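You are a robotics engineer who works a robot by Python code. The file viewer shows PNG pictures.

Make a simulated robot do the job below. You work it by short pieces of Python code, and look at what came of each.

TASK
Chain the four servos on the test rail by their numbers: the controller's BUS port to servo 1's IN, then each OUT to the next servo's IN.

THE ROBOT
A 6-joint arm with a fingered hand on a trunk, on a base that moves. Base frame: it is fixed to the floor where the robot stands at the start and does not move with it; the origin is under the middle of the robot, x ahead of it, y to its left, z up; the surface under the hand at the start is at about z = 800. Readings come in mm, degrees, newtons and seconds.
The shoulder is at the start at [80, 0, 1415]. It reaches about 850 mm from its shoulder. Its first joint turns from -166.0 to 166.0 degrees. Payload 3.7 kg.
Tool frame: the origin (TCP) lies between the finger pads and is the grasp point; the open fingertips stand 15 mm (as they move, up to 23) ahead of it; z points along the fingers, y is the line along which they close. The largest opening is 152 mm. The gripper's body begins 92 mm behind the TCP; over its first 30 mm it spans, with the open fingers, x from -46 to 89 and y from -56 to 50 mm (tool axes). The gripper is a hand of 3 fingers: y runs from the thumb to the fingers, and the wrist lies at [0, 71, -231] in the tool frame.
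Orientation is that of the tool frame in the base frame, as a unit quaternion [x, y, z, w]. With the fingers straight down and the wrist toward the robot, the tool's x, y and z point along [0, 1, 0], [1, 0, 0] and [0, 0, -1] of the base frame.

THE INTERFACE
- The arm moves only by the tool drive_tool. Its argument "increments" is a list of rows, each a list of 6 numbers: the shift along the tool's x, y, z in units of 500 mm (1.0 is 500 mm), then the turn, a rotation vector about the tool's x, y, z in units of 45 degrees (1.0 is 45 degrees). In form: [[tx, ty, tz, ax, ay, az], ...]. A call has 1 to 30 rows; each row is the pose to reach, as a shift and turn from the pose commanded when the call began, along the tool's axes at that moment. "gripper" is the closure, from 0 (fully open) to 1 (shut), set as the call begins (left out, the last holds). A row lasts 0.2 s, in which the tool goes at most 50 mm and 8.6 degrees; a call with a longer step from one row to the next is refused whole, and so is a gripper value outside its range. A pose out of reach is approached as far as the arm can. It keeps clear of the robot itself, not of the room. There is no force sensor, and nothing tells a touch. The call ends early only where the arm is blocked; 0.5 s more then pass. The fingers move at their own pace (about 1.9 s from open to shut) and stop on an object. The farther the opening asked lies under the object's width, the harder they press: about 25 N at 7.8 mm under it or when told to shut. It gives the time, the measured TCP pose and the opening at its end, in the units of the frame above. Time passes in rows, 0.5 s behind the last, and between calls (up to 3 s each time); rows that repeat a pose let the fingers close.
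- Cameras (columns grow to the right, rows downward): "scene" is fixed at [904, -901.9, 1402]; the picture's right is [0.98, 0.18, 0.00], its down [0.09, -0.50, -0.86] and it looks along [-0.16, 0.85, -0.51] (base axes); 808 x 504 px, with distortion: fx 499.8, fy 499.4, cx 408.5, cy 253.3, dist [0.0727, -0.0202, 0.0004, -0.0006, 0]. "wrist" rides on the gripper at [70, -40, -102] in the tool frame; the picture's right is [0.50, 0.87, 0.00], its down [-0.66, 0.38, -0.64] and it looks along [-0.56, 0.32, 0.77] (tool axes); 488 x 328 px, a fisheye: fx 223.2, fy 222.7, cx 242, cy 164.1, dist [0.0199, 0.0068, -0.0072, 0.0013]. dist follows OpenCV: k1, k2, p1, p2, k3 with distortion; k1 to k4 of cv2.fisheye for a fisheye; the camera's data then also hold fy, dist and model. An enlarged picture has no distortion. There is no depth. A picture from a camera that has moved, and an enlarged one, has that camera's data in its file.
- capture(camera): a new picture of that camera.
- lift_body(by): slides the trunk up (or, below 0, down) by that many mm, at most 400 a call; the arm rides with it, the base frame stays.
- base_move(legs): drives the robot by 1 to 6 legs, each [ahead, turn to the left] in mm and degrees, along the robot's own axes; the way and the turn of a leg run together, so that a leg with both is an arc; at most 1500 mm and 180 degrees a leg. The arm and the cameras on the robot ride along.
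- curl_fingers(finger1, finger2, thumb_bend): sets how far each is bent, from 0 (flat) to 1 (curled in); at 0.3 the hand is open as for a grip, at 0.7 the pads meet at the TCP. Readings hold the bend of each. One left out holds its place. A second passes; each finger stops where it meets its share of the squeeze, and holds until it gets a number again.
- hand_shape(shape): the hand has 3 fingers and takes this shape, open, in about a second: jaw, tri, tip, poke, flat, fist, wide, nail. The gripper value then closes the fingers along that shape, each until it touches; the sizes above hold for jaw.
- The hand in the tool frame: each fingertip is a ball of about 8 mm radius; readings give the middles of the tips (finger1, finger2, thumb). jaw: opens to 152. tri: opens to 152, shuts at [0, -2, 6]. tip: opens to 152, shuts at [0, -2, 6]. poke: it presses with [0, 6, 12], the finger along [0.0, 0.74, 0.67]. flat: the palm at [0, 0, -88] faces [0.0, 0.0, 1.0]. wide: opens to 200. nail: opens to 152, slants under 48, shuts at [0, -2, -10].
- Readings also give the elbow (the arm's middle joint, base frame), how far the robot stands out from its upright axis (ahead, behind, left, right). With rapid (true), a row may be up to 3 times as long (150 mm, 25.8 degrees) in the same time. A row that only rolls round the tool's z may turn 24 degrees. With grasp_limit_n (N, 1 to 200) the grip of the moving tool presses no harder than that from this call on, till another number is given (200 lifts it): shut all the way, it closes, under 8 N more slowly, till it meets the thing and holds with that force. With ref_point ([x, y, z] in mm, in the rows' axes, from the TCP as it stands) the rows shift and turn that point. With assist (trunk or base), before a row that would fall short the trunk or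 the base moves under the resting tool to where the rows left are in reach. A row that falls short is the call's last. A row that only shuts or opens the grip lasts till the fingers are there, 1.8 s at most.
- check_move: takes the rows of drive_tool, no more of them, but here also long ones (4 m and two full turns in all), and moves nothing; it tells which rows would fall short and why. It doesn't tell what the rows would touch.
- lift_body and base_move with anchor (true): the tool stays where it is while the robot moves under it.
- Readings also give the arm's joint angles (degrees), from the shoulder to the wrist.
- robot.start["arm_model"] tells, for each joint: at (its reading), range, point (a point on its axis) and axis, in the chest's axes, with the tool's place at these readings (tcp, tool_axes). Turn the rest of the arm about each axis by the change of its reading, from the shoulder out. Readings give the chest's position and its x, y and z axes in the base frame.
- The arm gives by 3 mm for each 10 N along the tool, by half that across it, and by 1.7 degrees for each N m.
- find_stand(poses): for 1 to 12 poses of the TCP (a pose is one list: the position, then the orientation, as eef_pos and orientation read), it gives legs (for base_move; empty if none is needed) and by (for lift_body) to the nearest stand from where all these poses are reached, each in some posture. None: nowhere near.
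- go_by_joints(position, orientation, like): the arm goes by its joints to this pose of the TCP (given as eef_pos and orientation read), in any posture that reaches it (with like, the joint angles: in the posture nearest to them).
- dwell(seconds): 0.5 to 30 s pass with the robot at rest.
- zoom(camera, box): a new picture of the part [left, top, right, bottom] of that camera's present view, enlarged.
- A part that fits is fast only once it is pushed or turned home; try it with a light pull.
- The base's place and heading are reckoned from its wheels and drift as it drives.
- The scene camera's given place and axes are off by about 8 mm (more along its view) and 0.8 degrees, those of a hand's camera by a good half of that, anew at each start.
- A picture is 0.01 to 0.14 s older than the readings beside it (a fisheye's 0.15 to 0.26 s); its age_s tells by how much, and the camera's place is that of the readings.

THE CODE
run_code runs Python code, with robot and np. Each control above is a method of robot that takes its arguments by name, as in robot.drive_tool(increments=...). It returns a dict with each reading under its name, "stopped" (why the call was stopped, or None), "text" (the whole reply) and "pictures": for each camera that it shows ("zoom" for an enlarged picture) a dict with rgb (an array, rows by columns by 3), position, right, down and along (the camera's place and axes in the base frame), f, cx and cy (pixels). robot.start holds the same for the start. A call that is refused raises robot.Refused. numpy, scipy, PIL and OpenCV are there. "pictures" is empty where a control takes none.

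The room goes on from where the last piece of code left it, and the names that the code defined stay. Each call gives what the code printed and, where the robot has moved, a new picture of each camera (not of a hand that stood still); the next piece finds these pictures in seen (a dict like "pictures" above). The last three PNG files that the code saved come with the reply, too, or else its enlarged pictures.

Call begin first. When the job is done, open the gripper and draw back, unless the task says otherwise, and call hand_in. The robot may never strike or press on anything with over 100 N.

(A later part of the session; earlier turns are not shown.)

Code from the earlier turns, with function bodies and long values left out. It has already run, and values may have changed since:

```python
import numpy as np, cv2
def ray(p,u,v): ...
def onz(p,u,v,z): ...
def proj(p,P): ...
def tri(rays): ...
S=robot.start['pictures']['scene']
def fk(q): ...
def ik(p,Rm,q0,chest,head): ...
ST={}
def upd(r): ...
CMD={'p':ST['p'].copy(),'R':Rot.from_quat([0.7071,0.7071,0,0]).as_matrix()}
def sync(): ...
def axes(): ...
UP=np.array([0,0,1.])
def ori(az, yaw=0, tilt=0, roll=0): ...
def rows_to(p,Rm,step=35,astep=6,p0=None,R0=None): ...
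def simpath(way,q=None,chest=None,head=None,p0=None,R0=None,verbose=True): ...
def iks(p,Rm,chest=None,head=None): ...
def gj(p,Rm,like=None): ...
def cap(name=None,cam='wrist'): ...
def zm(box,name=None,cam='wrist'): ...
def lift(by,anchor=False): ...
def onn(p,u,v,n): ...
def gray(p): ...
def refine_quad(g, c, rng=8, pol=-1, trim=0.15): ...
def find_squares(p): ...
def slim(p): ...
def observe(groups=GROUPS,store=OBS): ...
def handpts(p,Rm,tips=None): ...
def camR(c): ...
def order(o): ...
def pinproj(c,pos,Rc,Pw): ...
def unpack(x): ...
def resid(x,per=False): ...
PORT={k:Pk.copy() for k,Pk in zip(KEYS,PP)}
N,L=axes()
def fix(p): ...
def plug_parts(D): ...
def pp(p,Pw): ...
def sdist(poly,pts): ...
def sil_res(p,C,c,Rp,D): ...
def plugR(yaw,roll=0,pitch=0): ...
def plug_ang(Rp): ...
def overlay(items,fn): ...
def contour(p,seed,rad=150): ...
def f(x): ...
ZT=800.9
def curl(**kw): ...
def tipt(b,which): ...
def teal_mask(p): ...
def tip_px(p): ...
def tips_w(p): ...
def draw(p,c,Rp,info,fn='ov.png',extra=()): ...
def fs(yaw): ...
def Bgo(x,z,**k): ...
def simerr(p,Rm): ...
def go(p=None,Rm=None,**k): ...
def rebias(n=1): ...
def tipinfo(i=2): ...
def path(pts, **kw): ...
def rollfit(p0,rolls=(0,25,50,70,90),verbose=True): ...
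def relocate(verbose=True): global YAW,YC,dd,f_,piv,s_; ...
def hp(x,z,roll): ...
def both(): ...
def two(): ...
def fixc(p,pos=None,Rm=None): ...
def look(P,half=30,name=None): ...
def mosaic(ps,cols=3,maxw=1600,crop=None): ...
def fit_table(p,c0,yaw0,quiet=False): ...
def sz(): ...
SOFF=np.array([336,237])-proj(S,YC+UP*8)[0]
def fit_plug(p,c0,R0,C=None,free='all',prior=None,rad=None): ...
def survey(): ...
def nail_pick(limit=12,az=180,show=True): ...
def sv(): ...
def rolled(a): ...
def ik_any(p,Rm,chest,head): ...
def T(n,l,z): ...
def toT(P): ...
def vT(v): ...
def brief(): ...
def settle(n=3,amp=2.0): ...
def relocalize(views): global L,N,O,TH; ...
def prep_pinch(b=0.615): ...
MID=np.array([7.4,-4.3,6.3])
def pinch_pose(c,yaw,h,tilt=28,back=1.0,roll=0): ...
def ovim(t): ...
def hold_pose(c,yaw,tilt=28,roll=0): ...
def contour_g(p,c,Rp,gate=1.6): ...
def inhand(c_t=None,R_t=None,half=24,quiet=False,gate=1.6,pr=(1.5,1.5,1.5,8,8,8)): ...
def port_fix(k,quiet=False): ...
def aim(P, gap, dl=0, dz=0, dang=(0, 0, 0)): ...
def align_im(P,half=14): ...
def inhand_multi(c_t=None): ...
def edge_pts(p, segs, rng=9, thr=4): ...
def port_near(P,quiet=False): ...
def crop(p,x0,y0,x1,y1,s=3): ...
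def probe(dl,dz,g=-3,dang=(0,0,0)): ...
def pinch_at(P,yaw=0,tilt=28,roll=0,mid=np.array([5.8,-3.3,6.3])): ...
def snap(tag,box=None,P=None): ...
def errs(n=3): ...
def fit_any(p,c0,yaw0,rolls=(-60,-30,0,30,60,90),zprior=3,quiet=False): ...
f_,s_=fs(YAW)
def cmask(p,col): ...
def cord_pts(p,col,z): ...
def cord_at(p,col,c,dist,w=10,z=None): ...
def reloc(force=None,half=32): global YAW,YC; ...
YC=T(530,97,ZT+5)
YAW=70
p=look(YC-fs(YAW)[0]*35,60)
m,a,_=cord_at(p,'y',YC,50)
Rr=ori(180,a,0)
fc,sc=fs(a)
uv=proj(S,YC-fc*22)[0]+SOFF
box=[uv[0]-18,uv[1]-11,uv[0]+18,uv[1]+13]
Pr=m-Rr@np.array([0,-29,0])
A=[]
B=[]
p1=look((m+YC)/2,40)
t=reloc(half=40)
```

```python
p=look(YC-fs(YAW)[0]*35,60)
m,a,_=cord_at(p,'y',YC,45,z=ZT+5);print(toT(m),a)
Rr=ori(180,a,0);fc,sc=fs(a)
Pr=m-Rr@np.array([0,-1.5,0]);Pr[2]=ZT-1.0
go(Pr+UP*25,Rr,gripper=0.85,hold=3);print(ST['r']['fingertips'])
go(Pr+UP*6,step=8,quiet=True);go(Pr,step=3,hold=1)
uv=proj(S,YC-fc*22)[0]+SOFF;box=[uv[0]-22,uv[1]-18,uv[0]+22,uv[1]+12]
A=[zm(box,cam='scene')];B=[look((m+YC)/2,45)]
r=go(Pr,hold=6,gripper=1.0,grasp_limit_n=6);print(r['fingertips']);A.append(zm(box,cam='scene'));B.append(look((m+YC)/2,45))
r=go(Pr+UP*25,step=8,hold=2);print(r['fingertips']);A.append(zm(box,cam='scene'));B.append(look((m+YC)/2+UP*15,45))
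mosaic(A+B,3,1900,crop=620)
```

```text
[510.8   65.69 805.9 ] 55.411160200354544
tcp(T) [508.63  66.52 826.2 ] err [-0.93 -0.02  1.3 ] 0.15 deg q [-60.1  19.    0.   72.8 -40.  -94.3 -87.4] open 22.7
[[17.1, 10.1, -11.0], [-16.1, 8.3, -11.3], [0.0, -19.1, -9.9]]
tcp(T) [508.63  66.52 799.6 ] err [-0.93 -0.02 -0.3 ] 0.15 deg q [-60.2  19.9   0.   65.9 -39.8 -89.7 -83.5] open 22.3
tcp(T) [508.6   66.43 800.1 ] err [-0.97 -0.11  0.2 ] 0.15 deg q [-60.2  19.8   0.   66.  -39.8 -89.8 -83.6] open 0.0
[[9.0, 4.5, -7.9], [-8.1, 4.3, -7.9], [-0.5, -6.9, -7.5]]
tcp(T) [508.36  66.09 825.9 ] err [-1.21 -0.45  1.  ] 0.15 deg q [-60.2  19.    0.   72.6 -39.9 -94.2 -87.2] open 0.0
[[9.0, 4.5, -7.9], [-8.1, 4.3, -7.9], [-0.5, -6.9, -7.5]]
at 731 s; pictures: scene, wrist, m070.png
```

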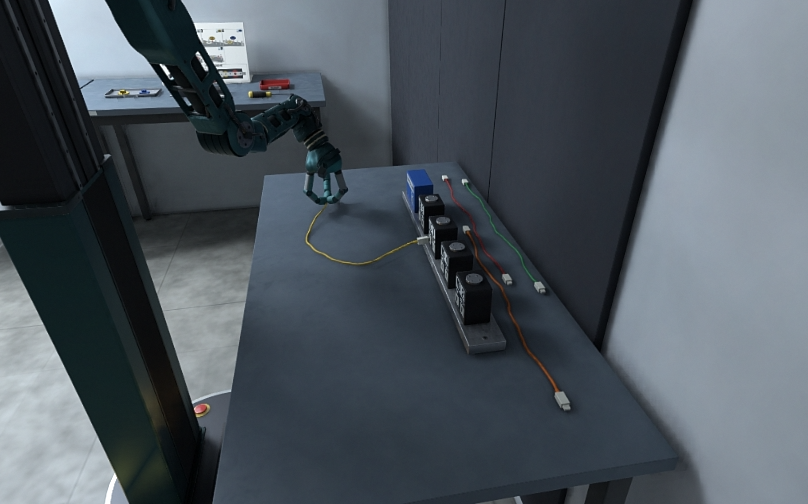

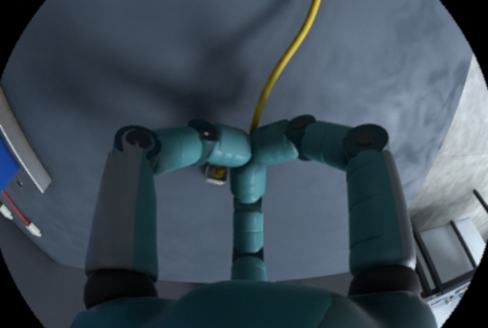

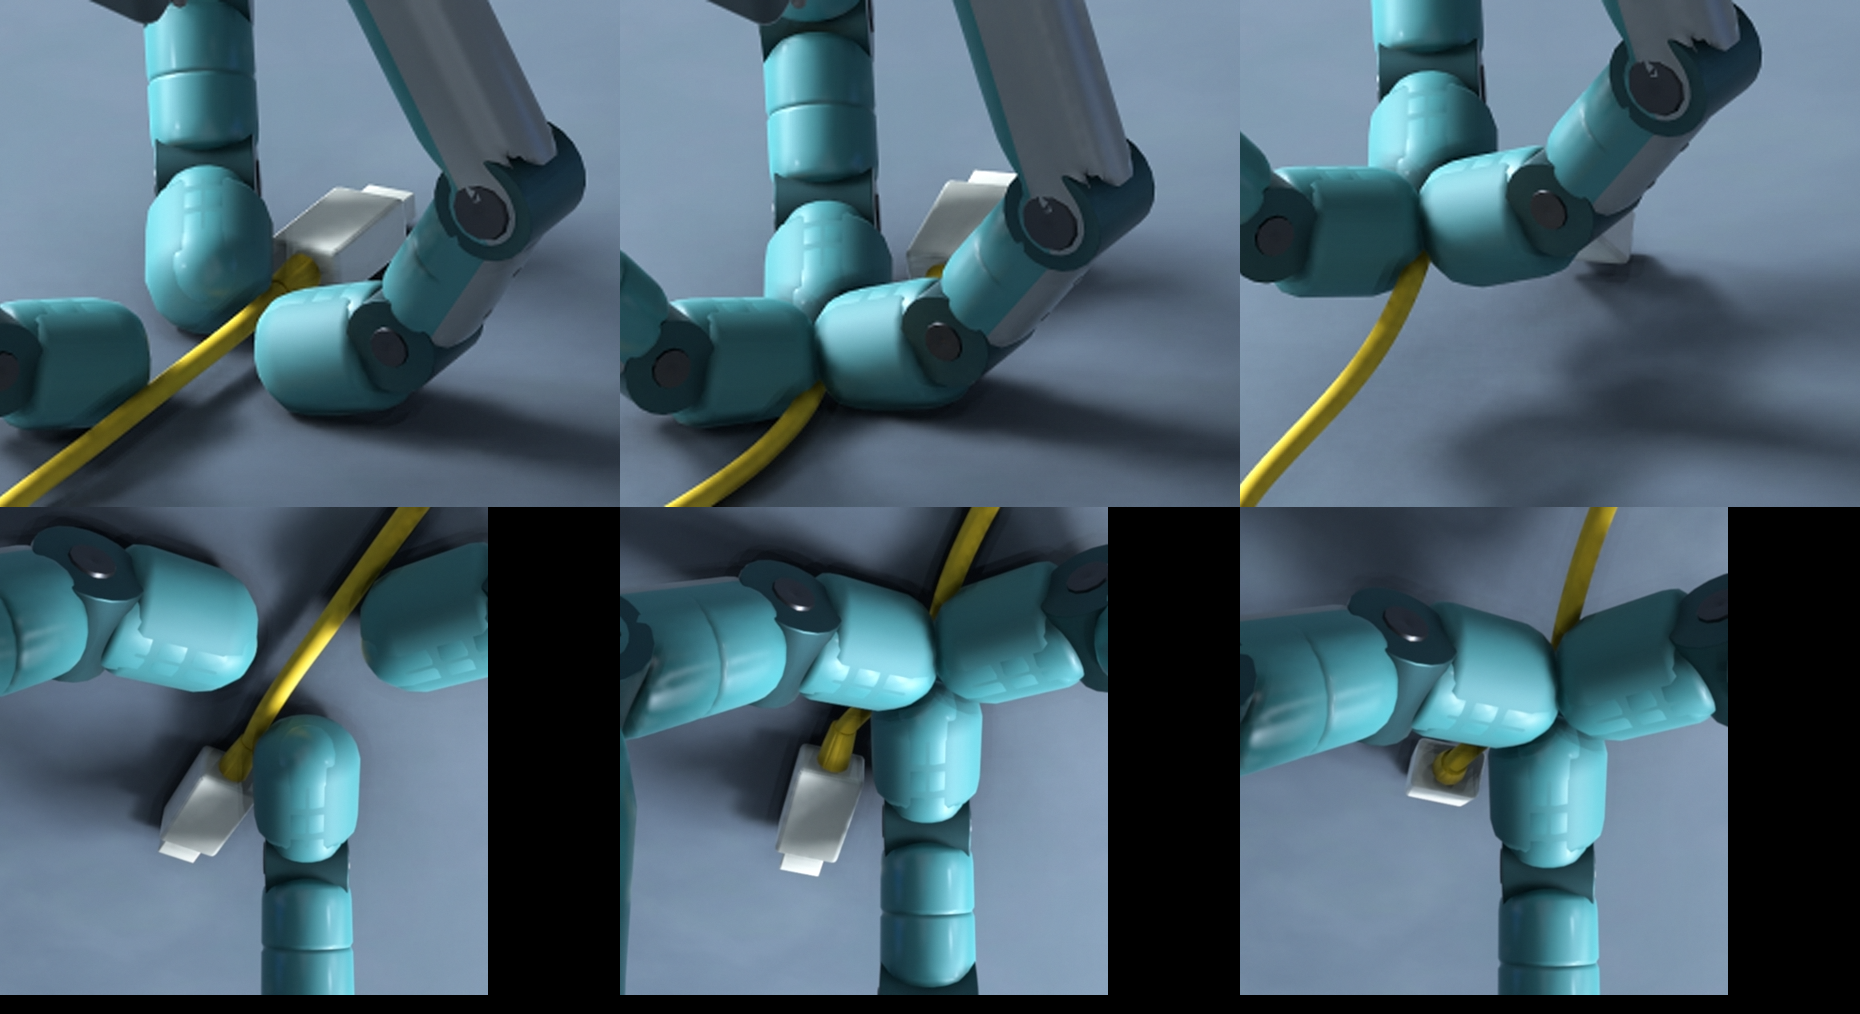

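```python
def views(c,half=40,w=22):
    uv=proj(S,c)[0]+SOFF
    A.append(zm([uv[0]-w,uv[1]-w*0.7,uv[0]+w,uv[1]+w*0.7],cam='scene'));B.append(look(c,half))
A=[];B=[]
go(Pr+UP*50,step=10,hold=3);views(CMD['p']+fc*20-UP*15)
simpath([(Pr+UP*50,ori(180,a,0,-55))])
go(Pr+UP*50,ori(180,a,0,-30),astep=5,hold=3);views(CMD['p']+fc*20-UP*15)
mosaic(A+B,2,1900)
```

```text
tcp(T) [510.28  66.63 849.4 ] err [ 0.72  0.09 -0.5 ] 0.15 deg q [-60.1  18.9   0.   78.2 -40.3 -98.4 -90.9] open 0.0
  sim [509.57  66.54 849.9 ] q [ -80.85   37.88    0.     13.5   -76.18 -106.99  -48.  ] worst 28.0 jump 19
tcp(T) [508.91  66.95 850.2 ] err [-0.66  0.41  0.3 ] 0.42 deg q [ -74.3   26.1    0.    51.9  -65.7 -103.4  -72.1] open 0.0
at 734 s; pictures: scene, wrist, m071.png
```

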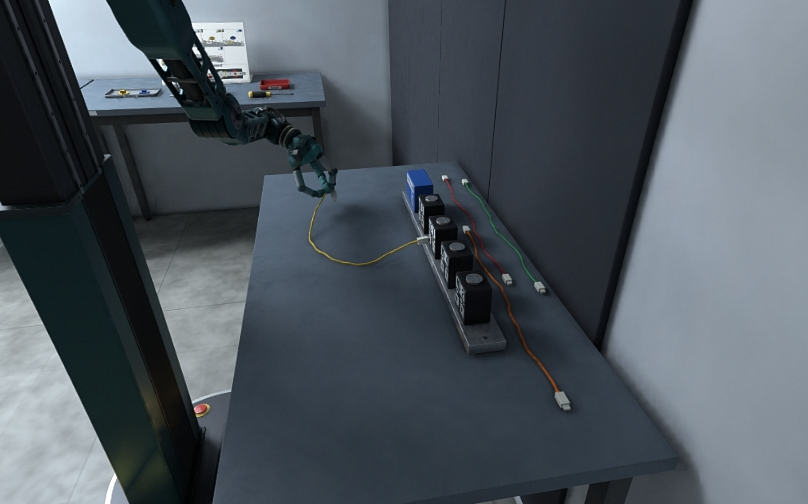

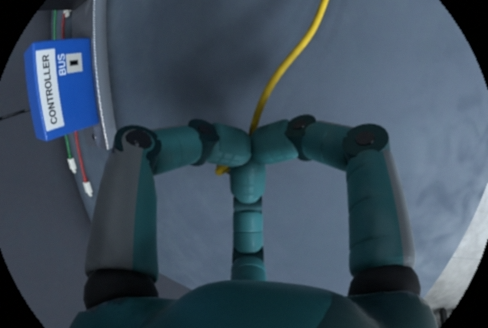

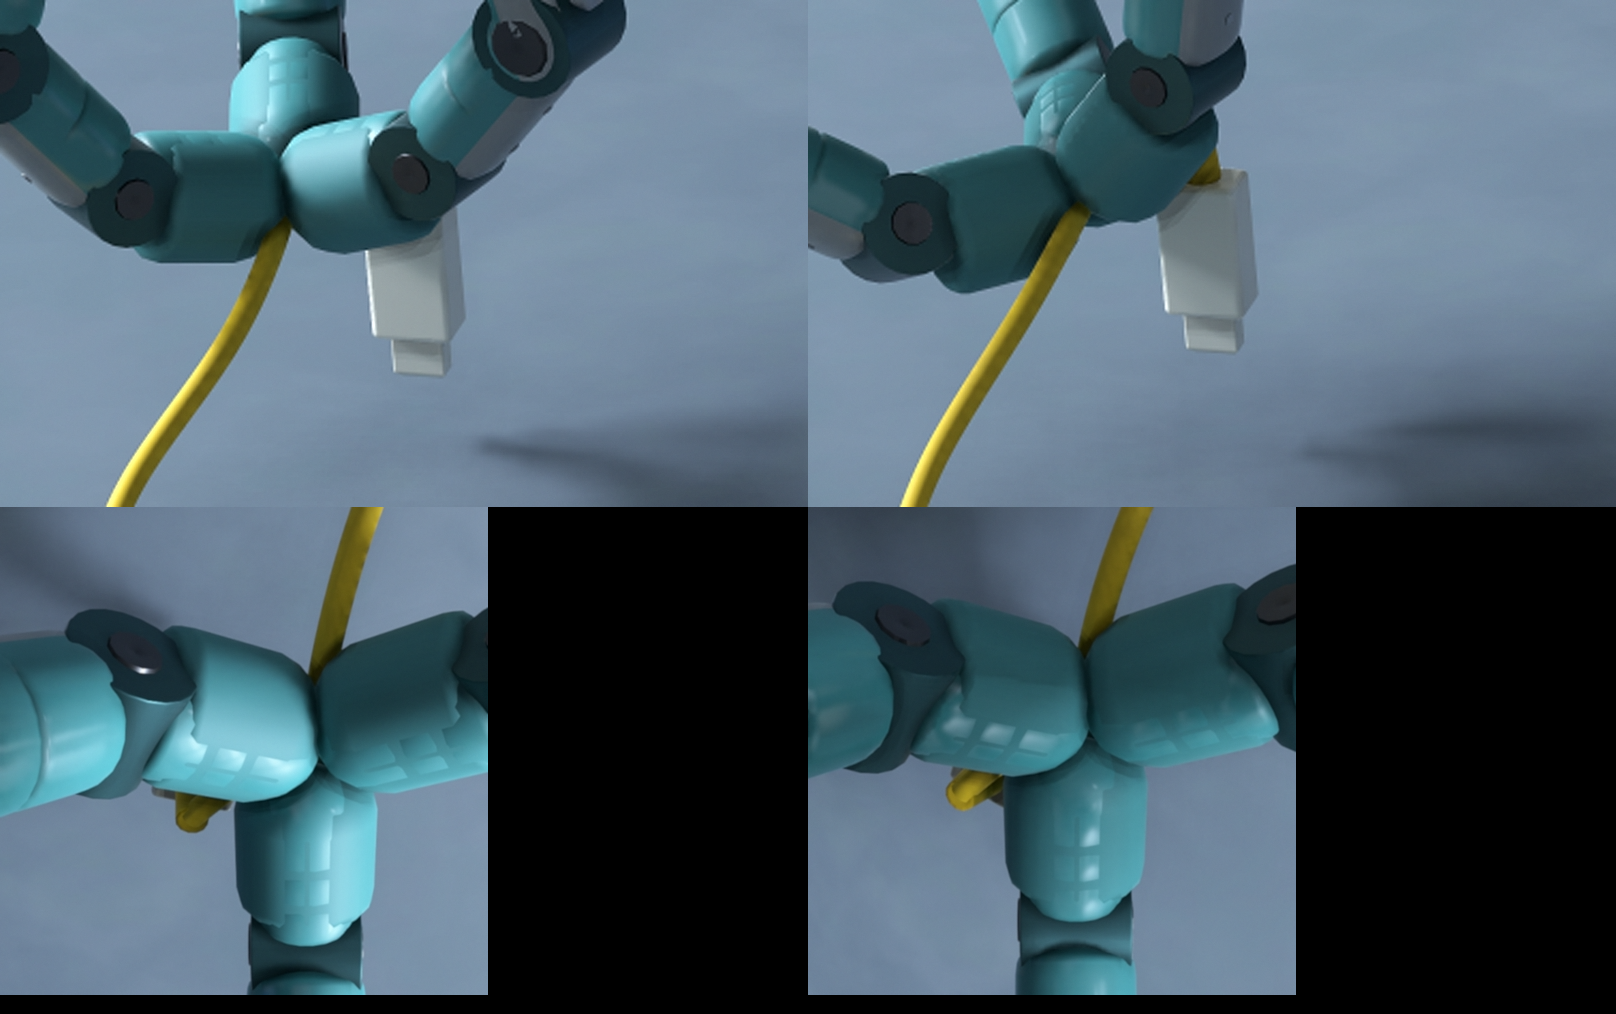

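```python
A=[];B=[]
go(Pr+UP*50,ori(180,a,0,0),astep=5,hold=3,quiet=True)
vd=vT(YC-S['position']);vaz=np.degrees(np.arctan2(vd[1],vd[0]));print('view az',vaz)
wy=vaz-90-17;print('W yaw',wy)
Wd,_=fs(wy)
base=Pr+UP*38
go(base,step=4,hold=2,quiet=True);cv=Pr+fc*15+UP*20;views(cv,50,26)
for psi in (25,50):
    ps=np.radians(psi)
    go(base+fc*4-Wd*40*np.sin(ps)-UP*(2+36*(1-np.cos(ps))),step=5,hold=2,quiet=True);views(cv,50,26)
mosaic(A+B,3,1900,crop=620)
```

```text
view az 88.93641051312991
W yaw -18.063589486870086
at 740 s; pictures: scene, wrist, m072.png
```

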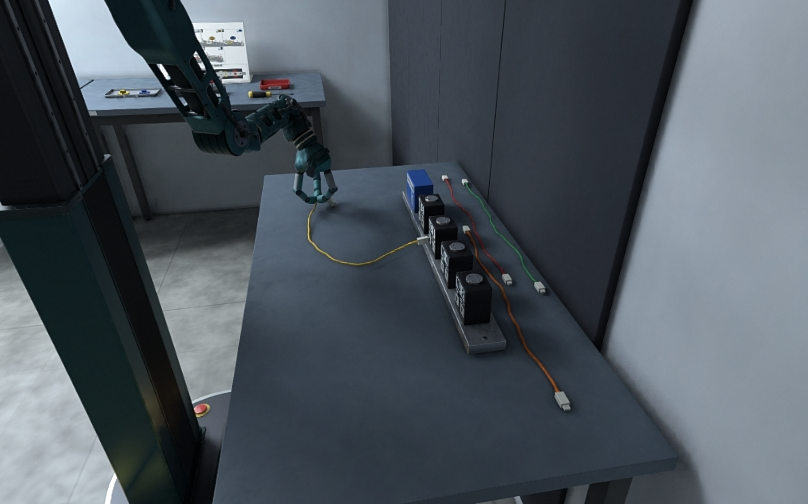

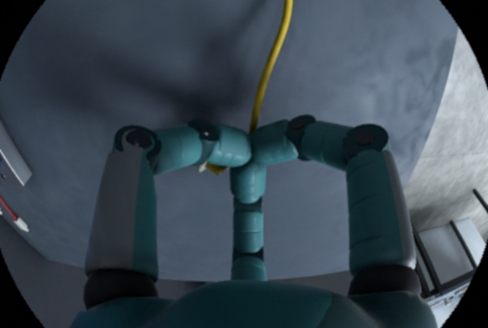

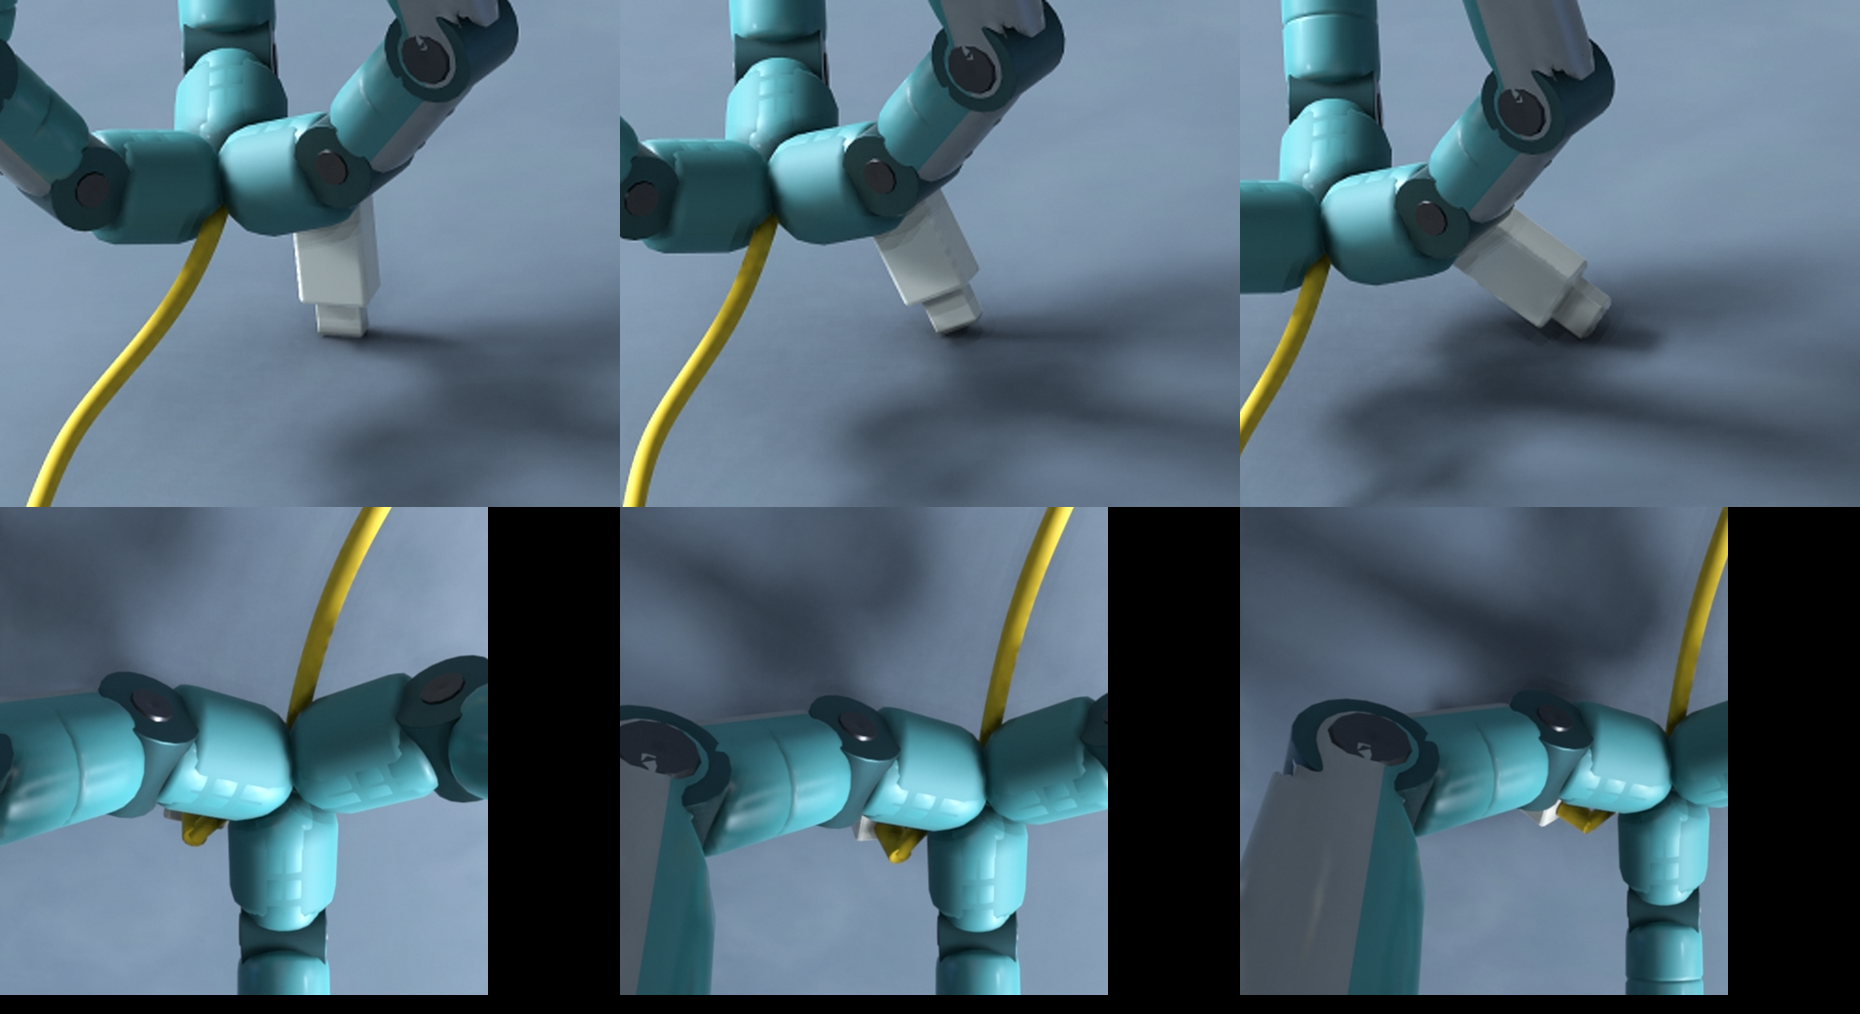

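```python
A=[];B=[]
for psi,da,ex in ((68,-8,1),(80,-15,3),(90,-20,5)):
    ps=np.radians(psi)
    go(base+fc*4-Wd*(40*np.sin(ps)+ex)-UP*(2+36*(1-np.cos(ps))),ori(180,a+da,0),step=4,astep=3,hold=2,quiet=True);views(cv-UP*10,50,26)
mosaic(A+B,3,1900,crop=620)
```

```text
at 743 s; pictures: scene, wrist, m073.png
```

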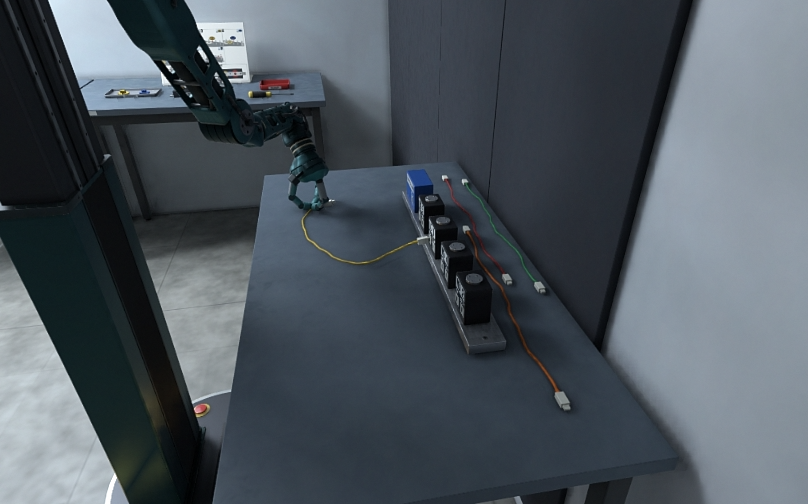

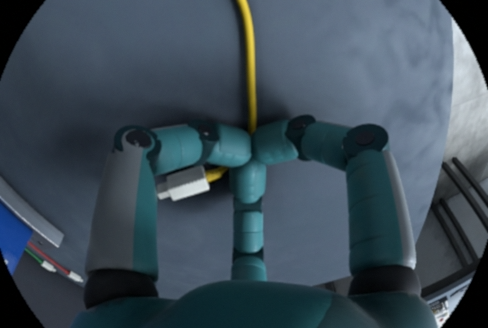

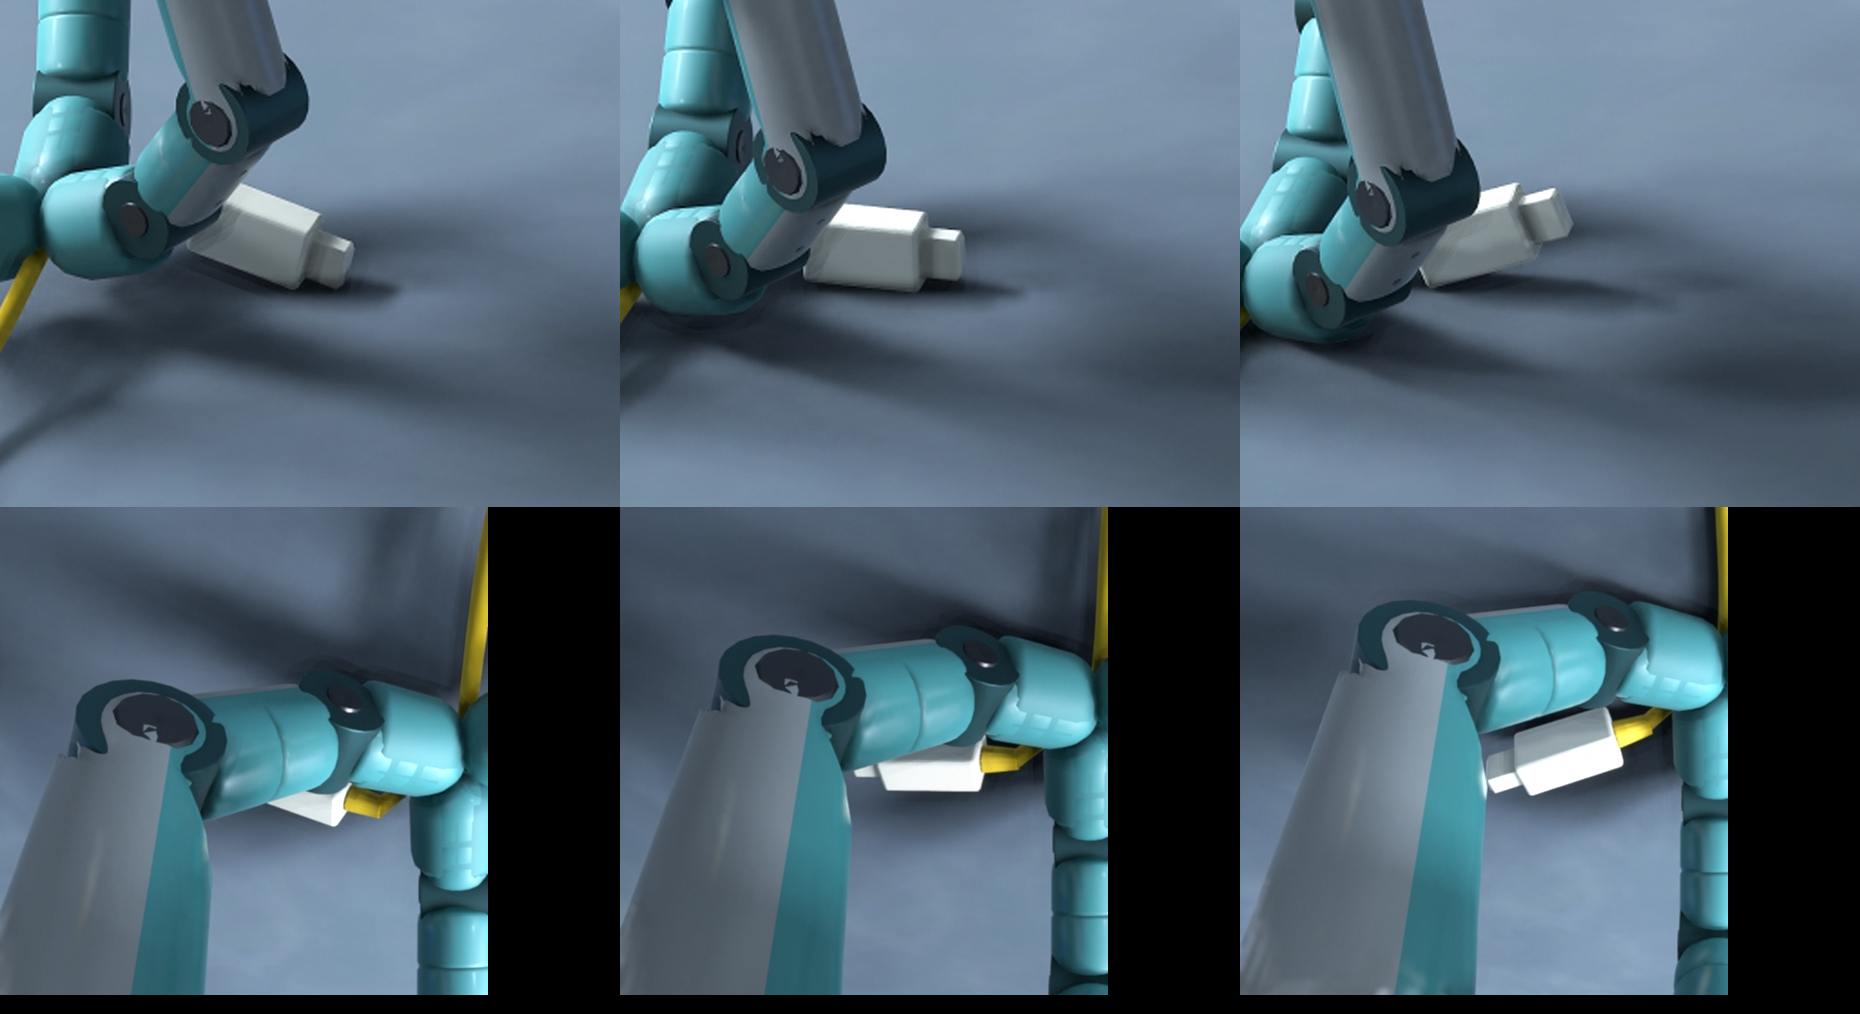

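```python
A=[];B=[]
go(CMD['p']+UP*5.5,step=3,hold=2,quiet=True);views(cv-UP*10,50,26)
go(CMD['p'],hold=6,gripper=0.88,quiet=True);views(cv-UP*10,50,26)
go(CMD['p']+UP*35,step=8,hold=1,quiet=True);views(cv-UP*10,50,26)
mosaic(A+B,3,1900,crop=620)
```

```text
at 748 s; pictures: scene, wrist, m074.png
```

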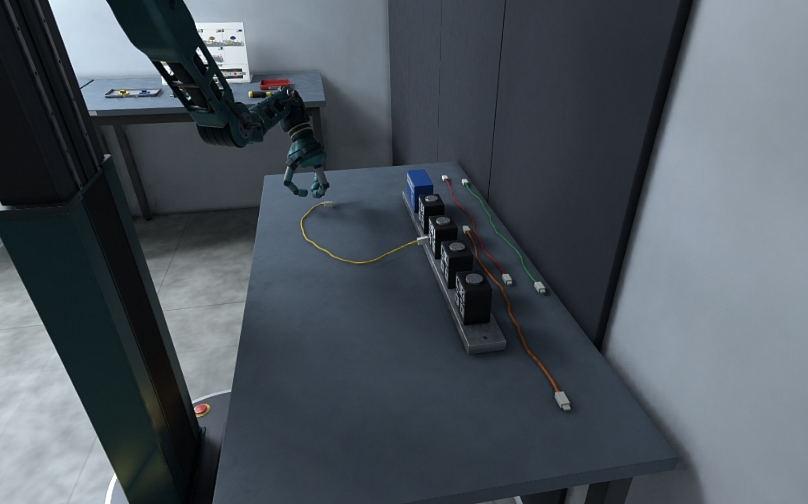

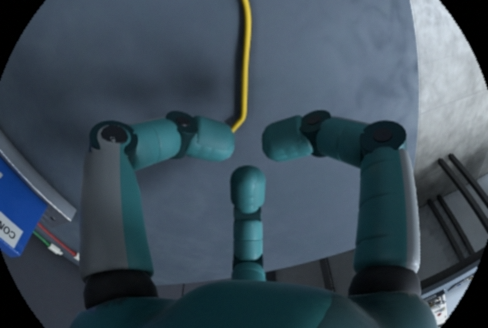

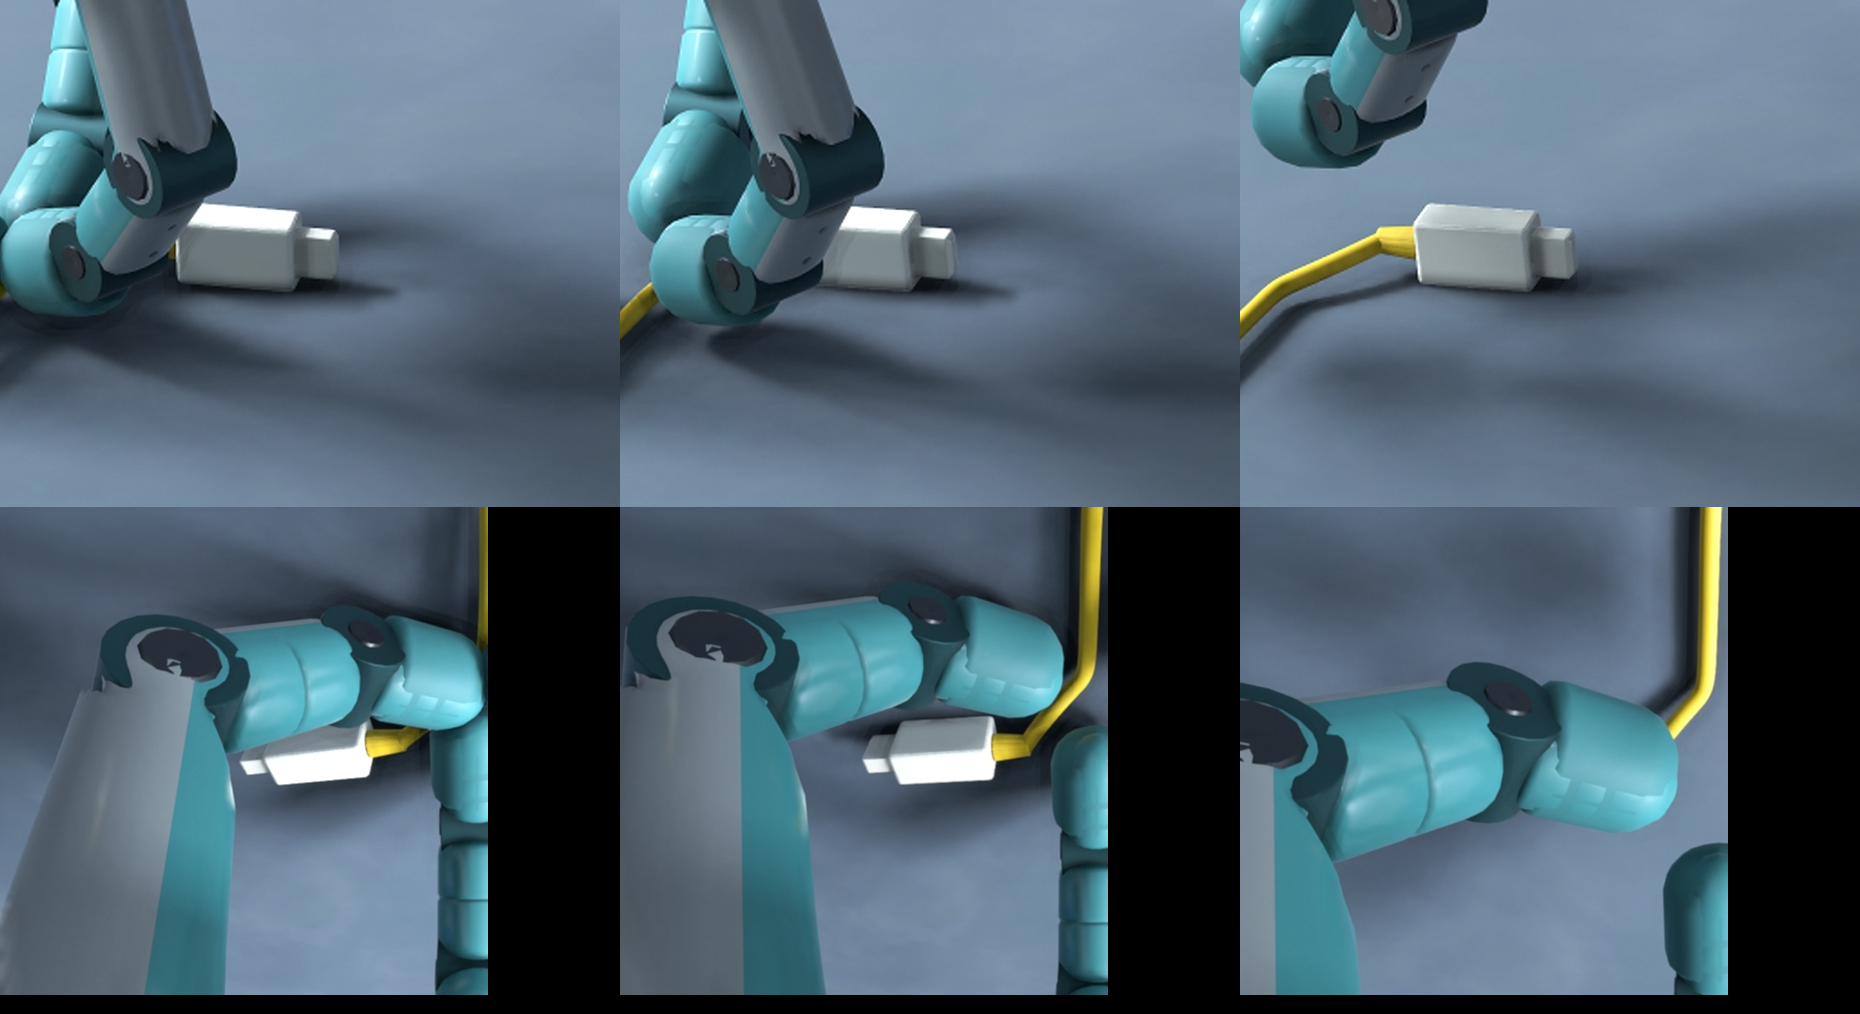

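```python
YC=T(511,85,ZT+7);YAW=-15
for dz in (0,30,60,80):
    print(dz,[(lambda q: None if q is None else np.round(q).astype(int).tolist())(ik_any(*P_,ST['chest']+UP*dz,ST['head'])) for P_ in (pinch_pose(YC,YAW,10),pinch_pose(YC,YAW,45),pinch_at(PORT['BUS']-N*60),pinch_at(PORT['BUS']-N*10))])
```

```text
0 [[-63, 32, 0, 48, -12, -112, 26], None, [-41, 28, 0, 62, -30, -108, -15], [-37, 38, 0, 44, -30, -99, -14]]
30 [[-63, 36, 0, 32, -11, -101, 28], [-63, 31, 0, 50, -12, -113, 25], [-41, 29, 0, 53, -29, -101, -11], [-37, 43, 0, 26, -29, -88, -8]]
60 [None, [-63, 35, 0, 36, -11, -103, 27], [-41, 33, 0, 40, -28, -93, -7], None]
80 [None, None, [-41, 38, 0, 25, -28, -84, -2], None]
at 748 s; pictures: none, as the robot has not moved
```

```python
lift(25);settle(3)
prep_pinch()
go(*pinch_pose(YC,YAW,42),hold=2)
t=reloc(force=90)
go(*pinch_pose(YC,YAW,24,back=3),hold=2)
t2=reloc(force=90,half=26)
mosaic([ovim(t),ovim(t2),sz()],3,1900)
```

```text
tcp(T) [468.36  83.8  864.5 ] err [0. 0. 0.] 0.00 deg q [ -65.1   22.8    0.    70.6  -36.6 -111.2  -68.6] open 18.2
chest [ 251.5 -166.7 1416.3]
bias [0.22 0.02 0.6 ] [ 0.04 -0.08  0.  ]
tips [[15.7, 9.1, -1.1], [-48.3, 28.0, -0.1], [0.1, -14.6, -4.1]] [0.68, 0.45, 0.6]
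Traceback (most recent call last):
  File "code129", line 3, in <module>
    go(*pinch_pose(YC,YAW,42),hold=2)
    ~~^^^^^^^^^^^^^^^^^^^^^^^^^^^^^^^
  File "code27", line 12, in go
    if w>1: raise RuntimeError('not reachable in sim %.1f %s'%(w,q))
            ^^^^^^^^^^^^^^^^^^^^^^^^^^^^^^^^^^^^^^^^^^^^^^^^^^^^^^^^
RuntimeError: not reachable in sim 15.5 [ -63.28   30.65    0.     52.06  -11.94 -114.84   24.92]
at 753 s; pictures: scene, wrist
```

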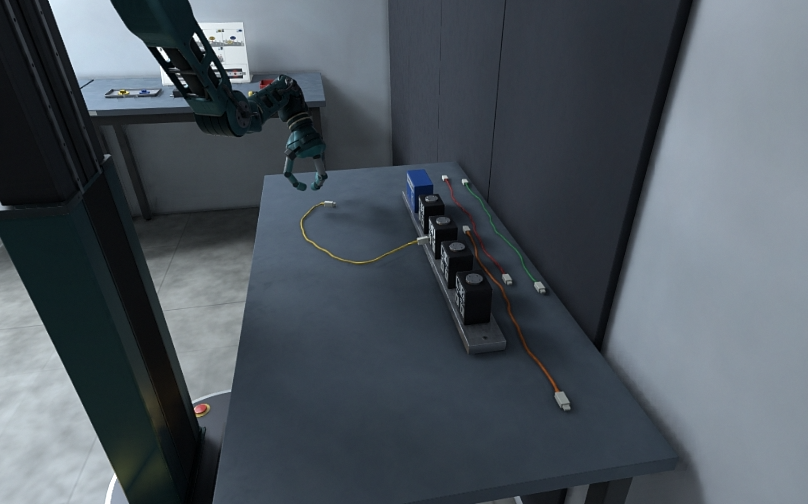

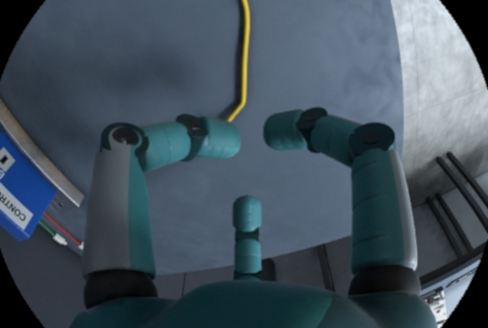

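```python
go(CMD['p'],hold=8,grasp_limit_n=40,quiet=True);print(ST['r']['fingertips'])
way=[pinch_pose(YC,15,45,tilt=28),pinch_pose(YC,YAW,32,tilt=30)]
simpath(way)
for w_ in way: go(*w_,hold=1)
t=reloc(force=90)
go(*pinch_pose(YC,YAW,22,back=3),hold=2)
t2=reloc(force=90,half=26)
mosaic([ovim(t),ovim(t2),sz()],3,1900)
```

```text
[[22.0, 12.9, 6.6], [-98.8, 56.8, -11.0], [0.3, -26.1, 6.1]]
  sim [514.47  85.95 855.48] q [ -64.83   19.89    0.     70.84  -26.9  -112.74   -7.29] worst 0.0 jump 8
  sim [514.16  84.18 842.64] q [ -64.26   31.25    0.     48.11  -12.85 -111.46   27.15] worst 0.0 jump 9
tcp(T) [513.38  86.45 855.9 ] err [-1.09  0.5   0.42] 0.18 deg q [ -64.7   20.1    0.    70.4  -27.  -112.7   -7.2] open 28.7
tcp(T) [514.79  85.37 842.9 ] err [0.63 1.19 0.26] 0.22 deg q [ -64.1   31.5    0.    47.7  -12.8 -111.5   27.1] open 28.7
plug [511.62  86.05 807.22] [-21.3   90.14  -0.17] 0.021 0.99
tcp(T) [512.15  85.22 832.5 ] err [-0.96 -0.28  0.02] 0.33 deg q [ -62.6   36.8    0.    35.1   -7.8 -105.3   32.6] open 28.7
plug [510.81  85.8  806.57] [-20.95  89.95  -0.34] 0.009 1.0
at 761 s; pictures: scene, wrist, m075.png
```

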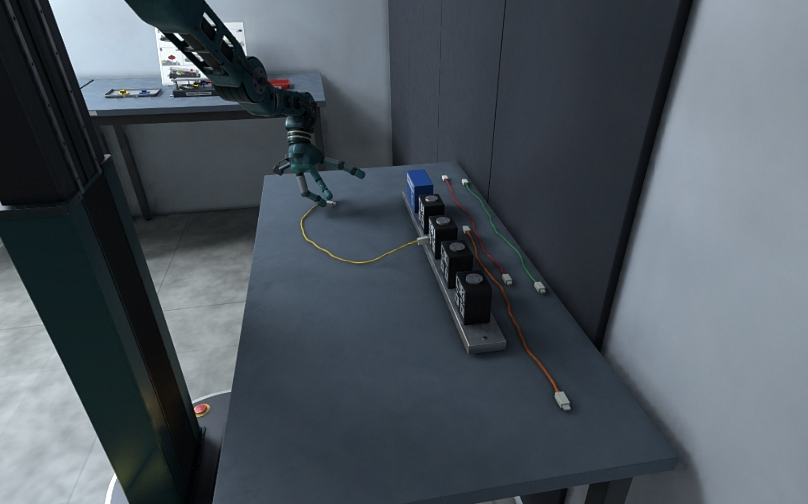

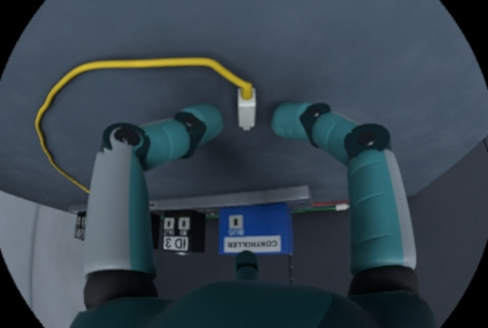

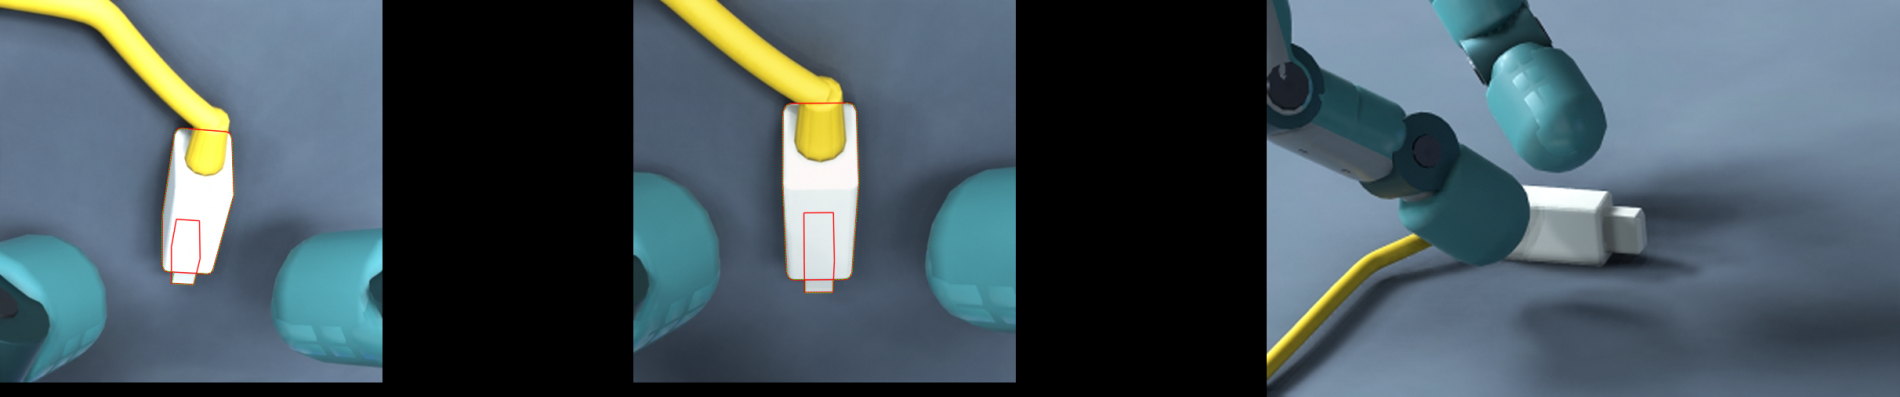

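```python
print(MID,simerr(*pinch_pose(YC,YAW,10.3,back=3)))
go(*pinch_pose(YC,YAW,10.3,back=3),step=4,hold=2,grasp_limit_n=50)
A=[];B=[]
curl(finger1=0.66,thumb_bend=0.66);views(YC,22,12)
curl(finger1=0.68,thumb_bend=0.68)
curl(finger1=0.715,thumb_bend=0.695);views(YC,22,12)
go(CMD['p']+UP*18,step=6,hold=2);views(YC+UP*18,22,12)
PT,RT,t=inhand_multi(np.array([8.2,-3.3,9.]))
mosaic(A+B[:2]+[ovim(t)],3,1900,crop=620)
```

```text
[ 7.4 -4.3  6.3] (1.4381477843113236e-13, array([-62.85,  39.3 ,   0.  ,  27.16,  -7.93, -99.75,  33.34]))
tcp(T) [511.95  84.97 822.2 ] err [-0.36 -0.27  1.42] 0.41 deg q [ -62.7   39.3    0.    27.4   -7.6 -100.2   33.4] open 28.9
tips [[14.0, 8.1, 7.2], [-98.7, 58.0, -12.0], [0.0, -14.3, 7.6]] [0.66, 0.03, 0.68]
tips [[10.0, 5.7, 6.9], [-98.7, 58.0, -12.0], [0.4, -14.1, 5.8]] [0.68, 0.03, 0.67]
tips [[11.9, 6.5, 8.8], [-98.7, 58.0, -12.0], [-0.7, -9.5, 6.4]] [0.66, 0.03, 0.7]
tcp(T) [511.94  83.58 839.5 ] err [-0.37 -1.67  0.72] 0.47 deg q [ -62.7   35.3    0.    39.6   -7.9 -108.4   32.2] open 6.2
in hand [ 5.02 -1.54 12.99] world ang [-18.08  70.05   0.5 ] fit 0.014 1.0 101 open 6.2
at 766 s; pictures: scene, wrist, m076.png
```

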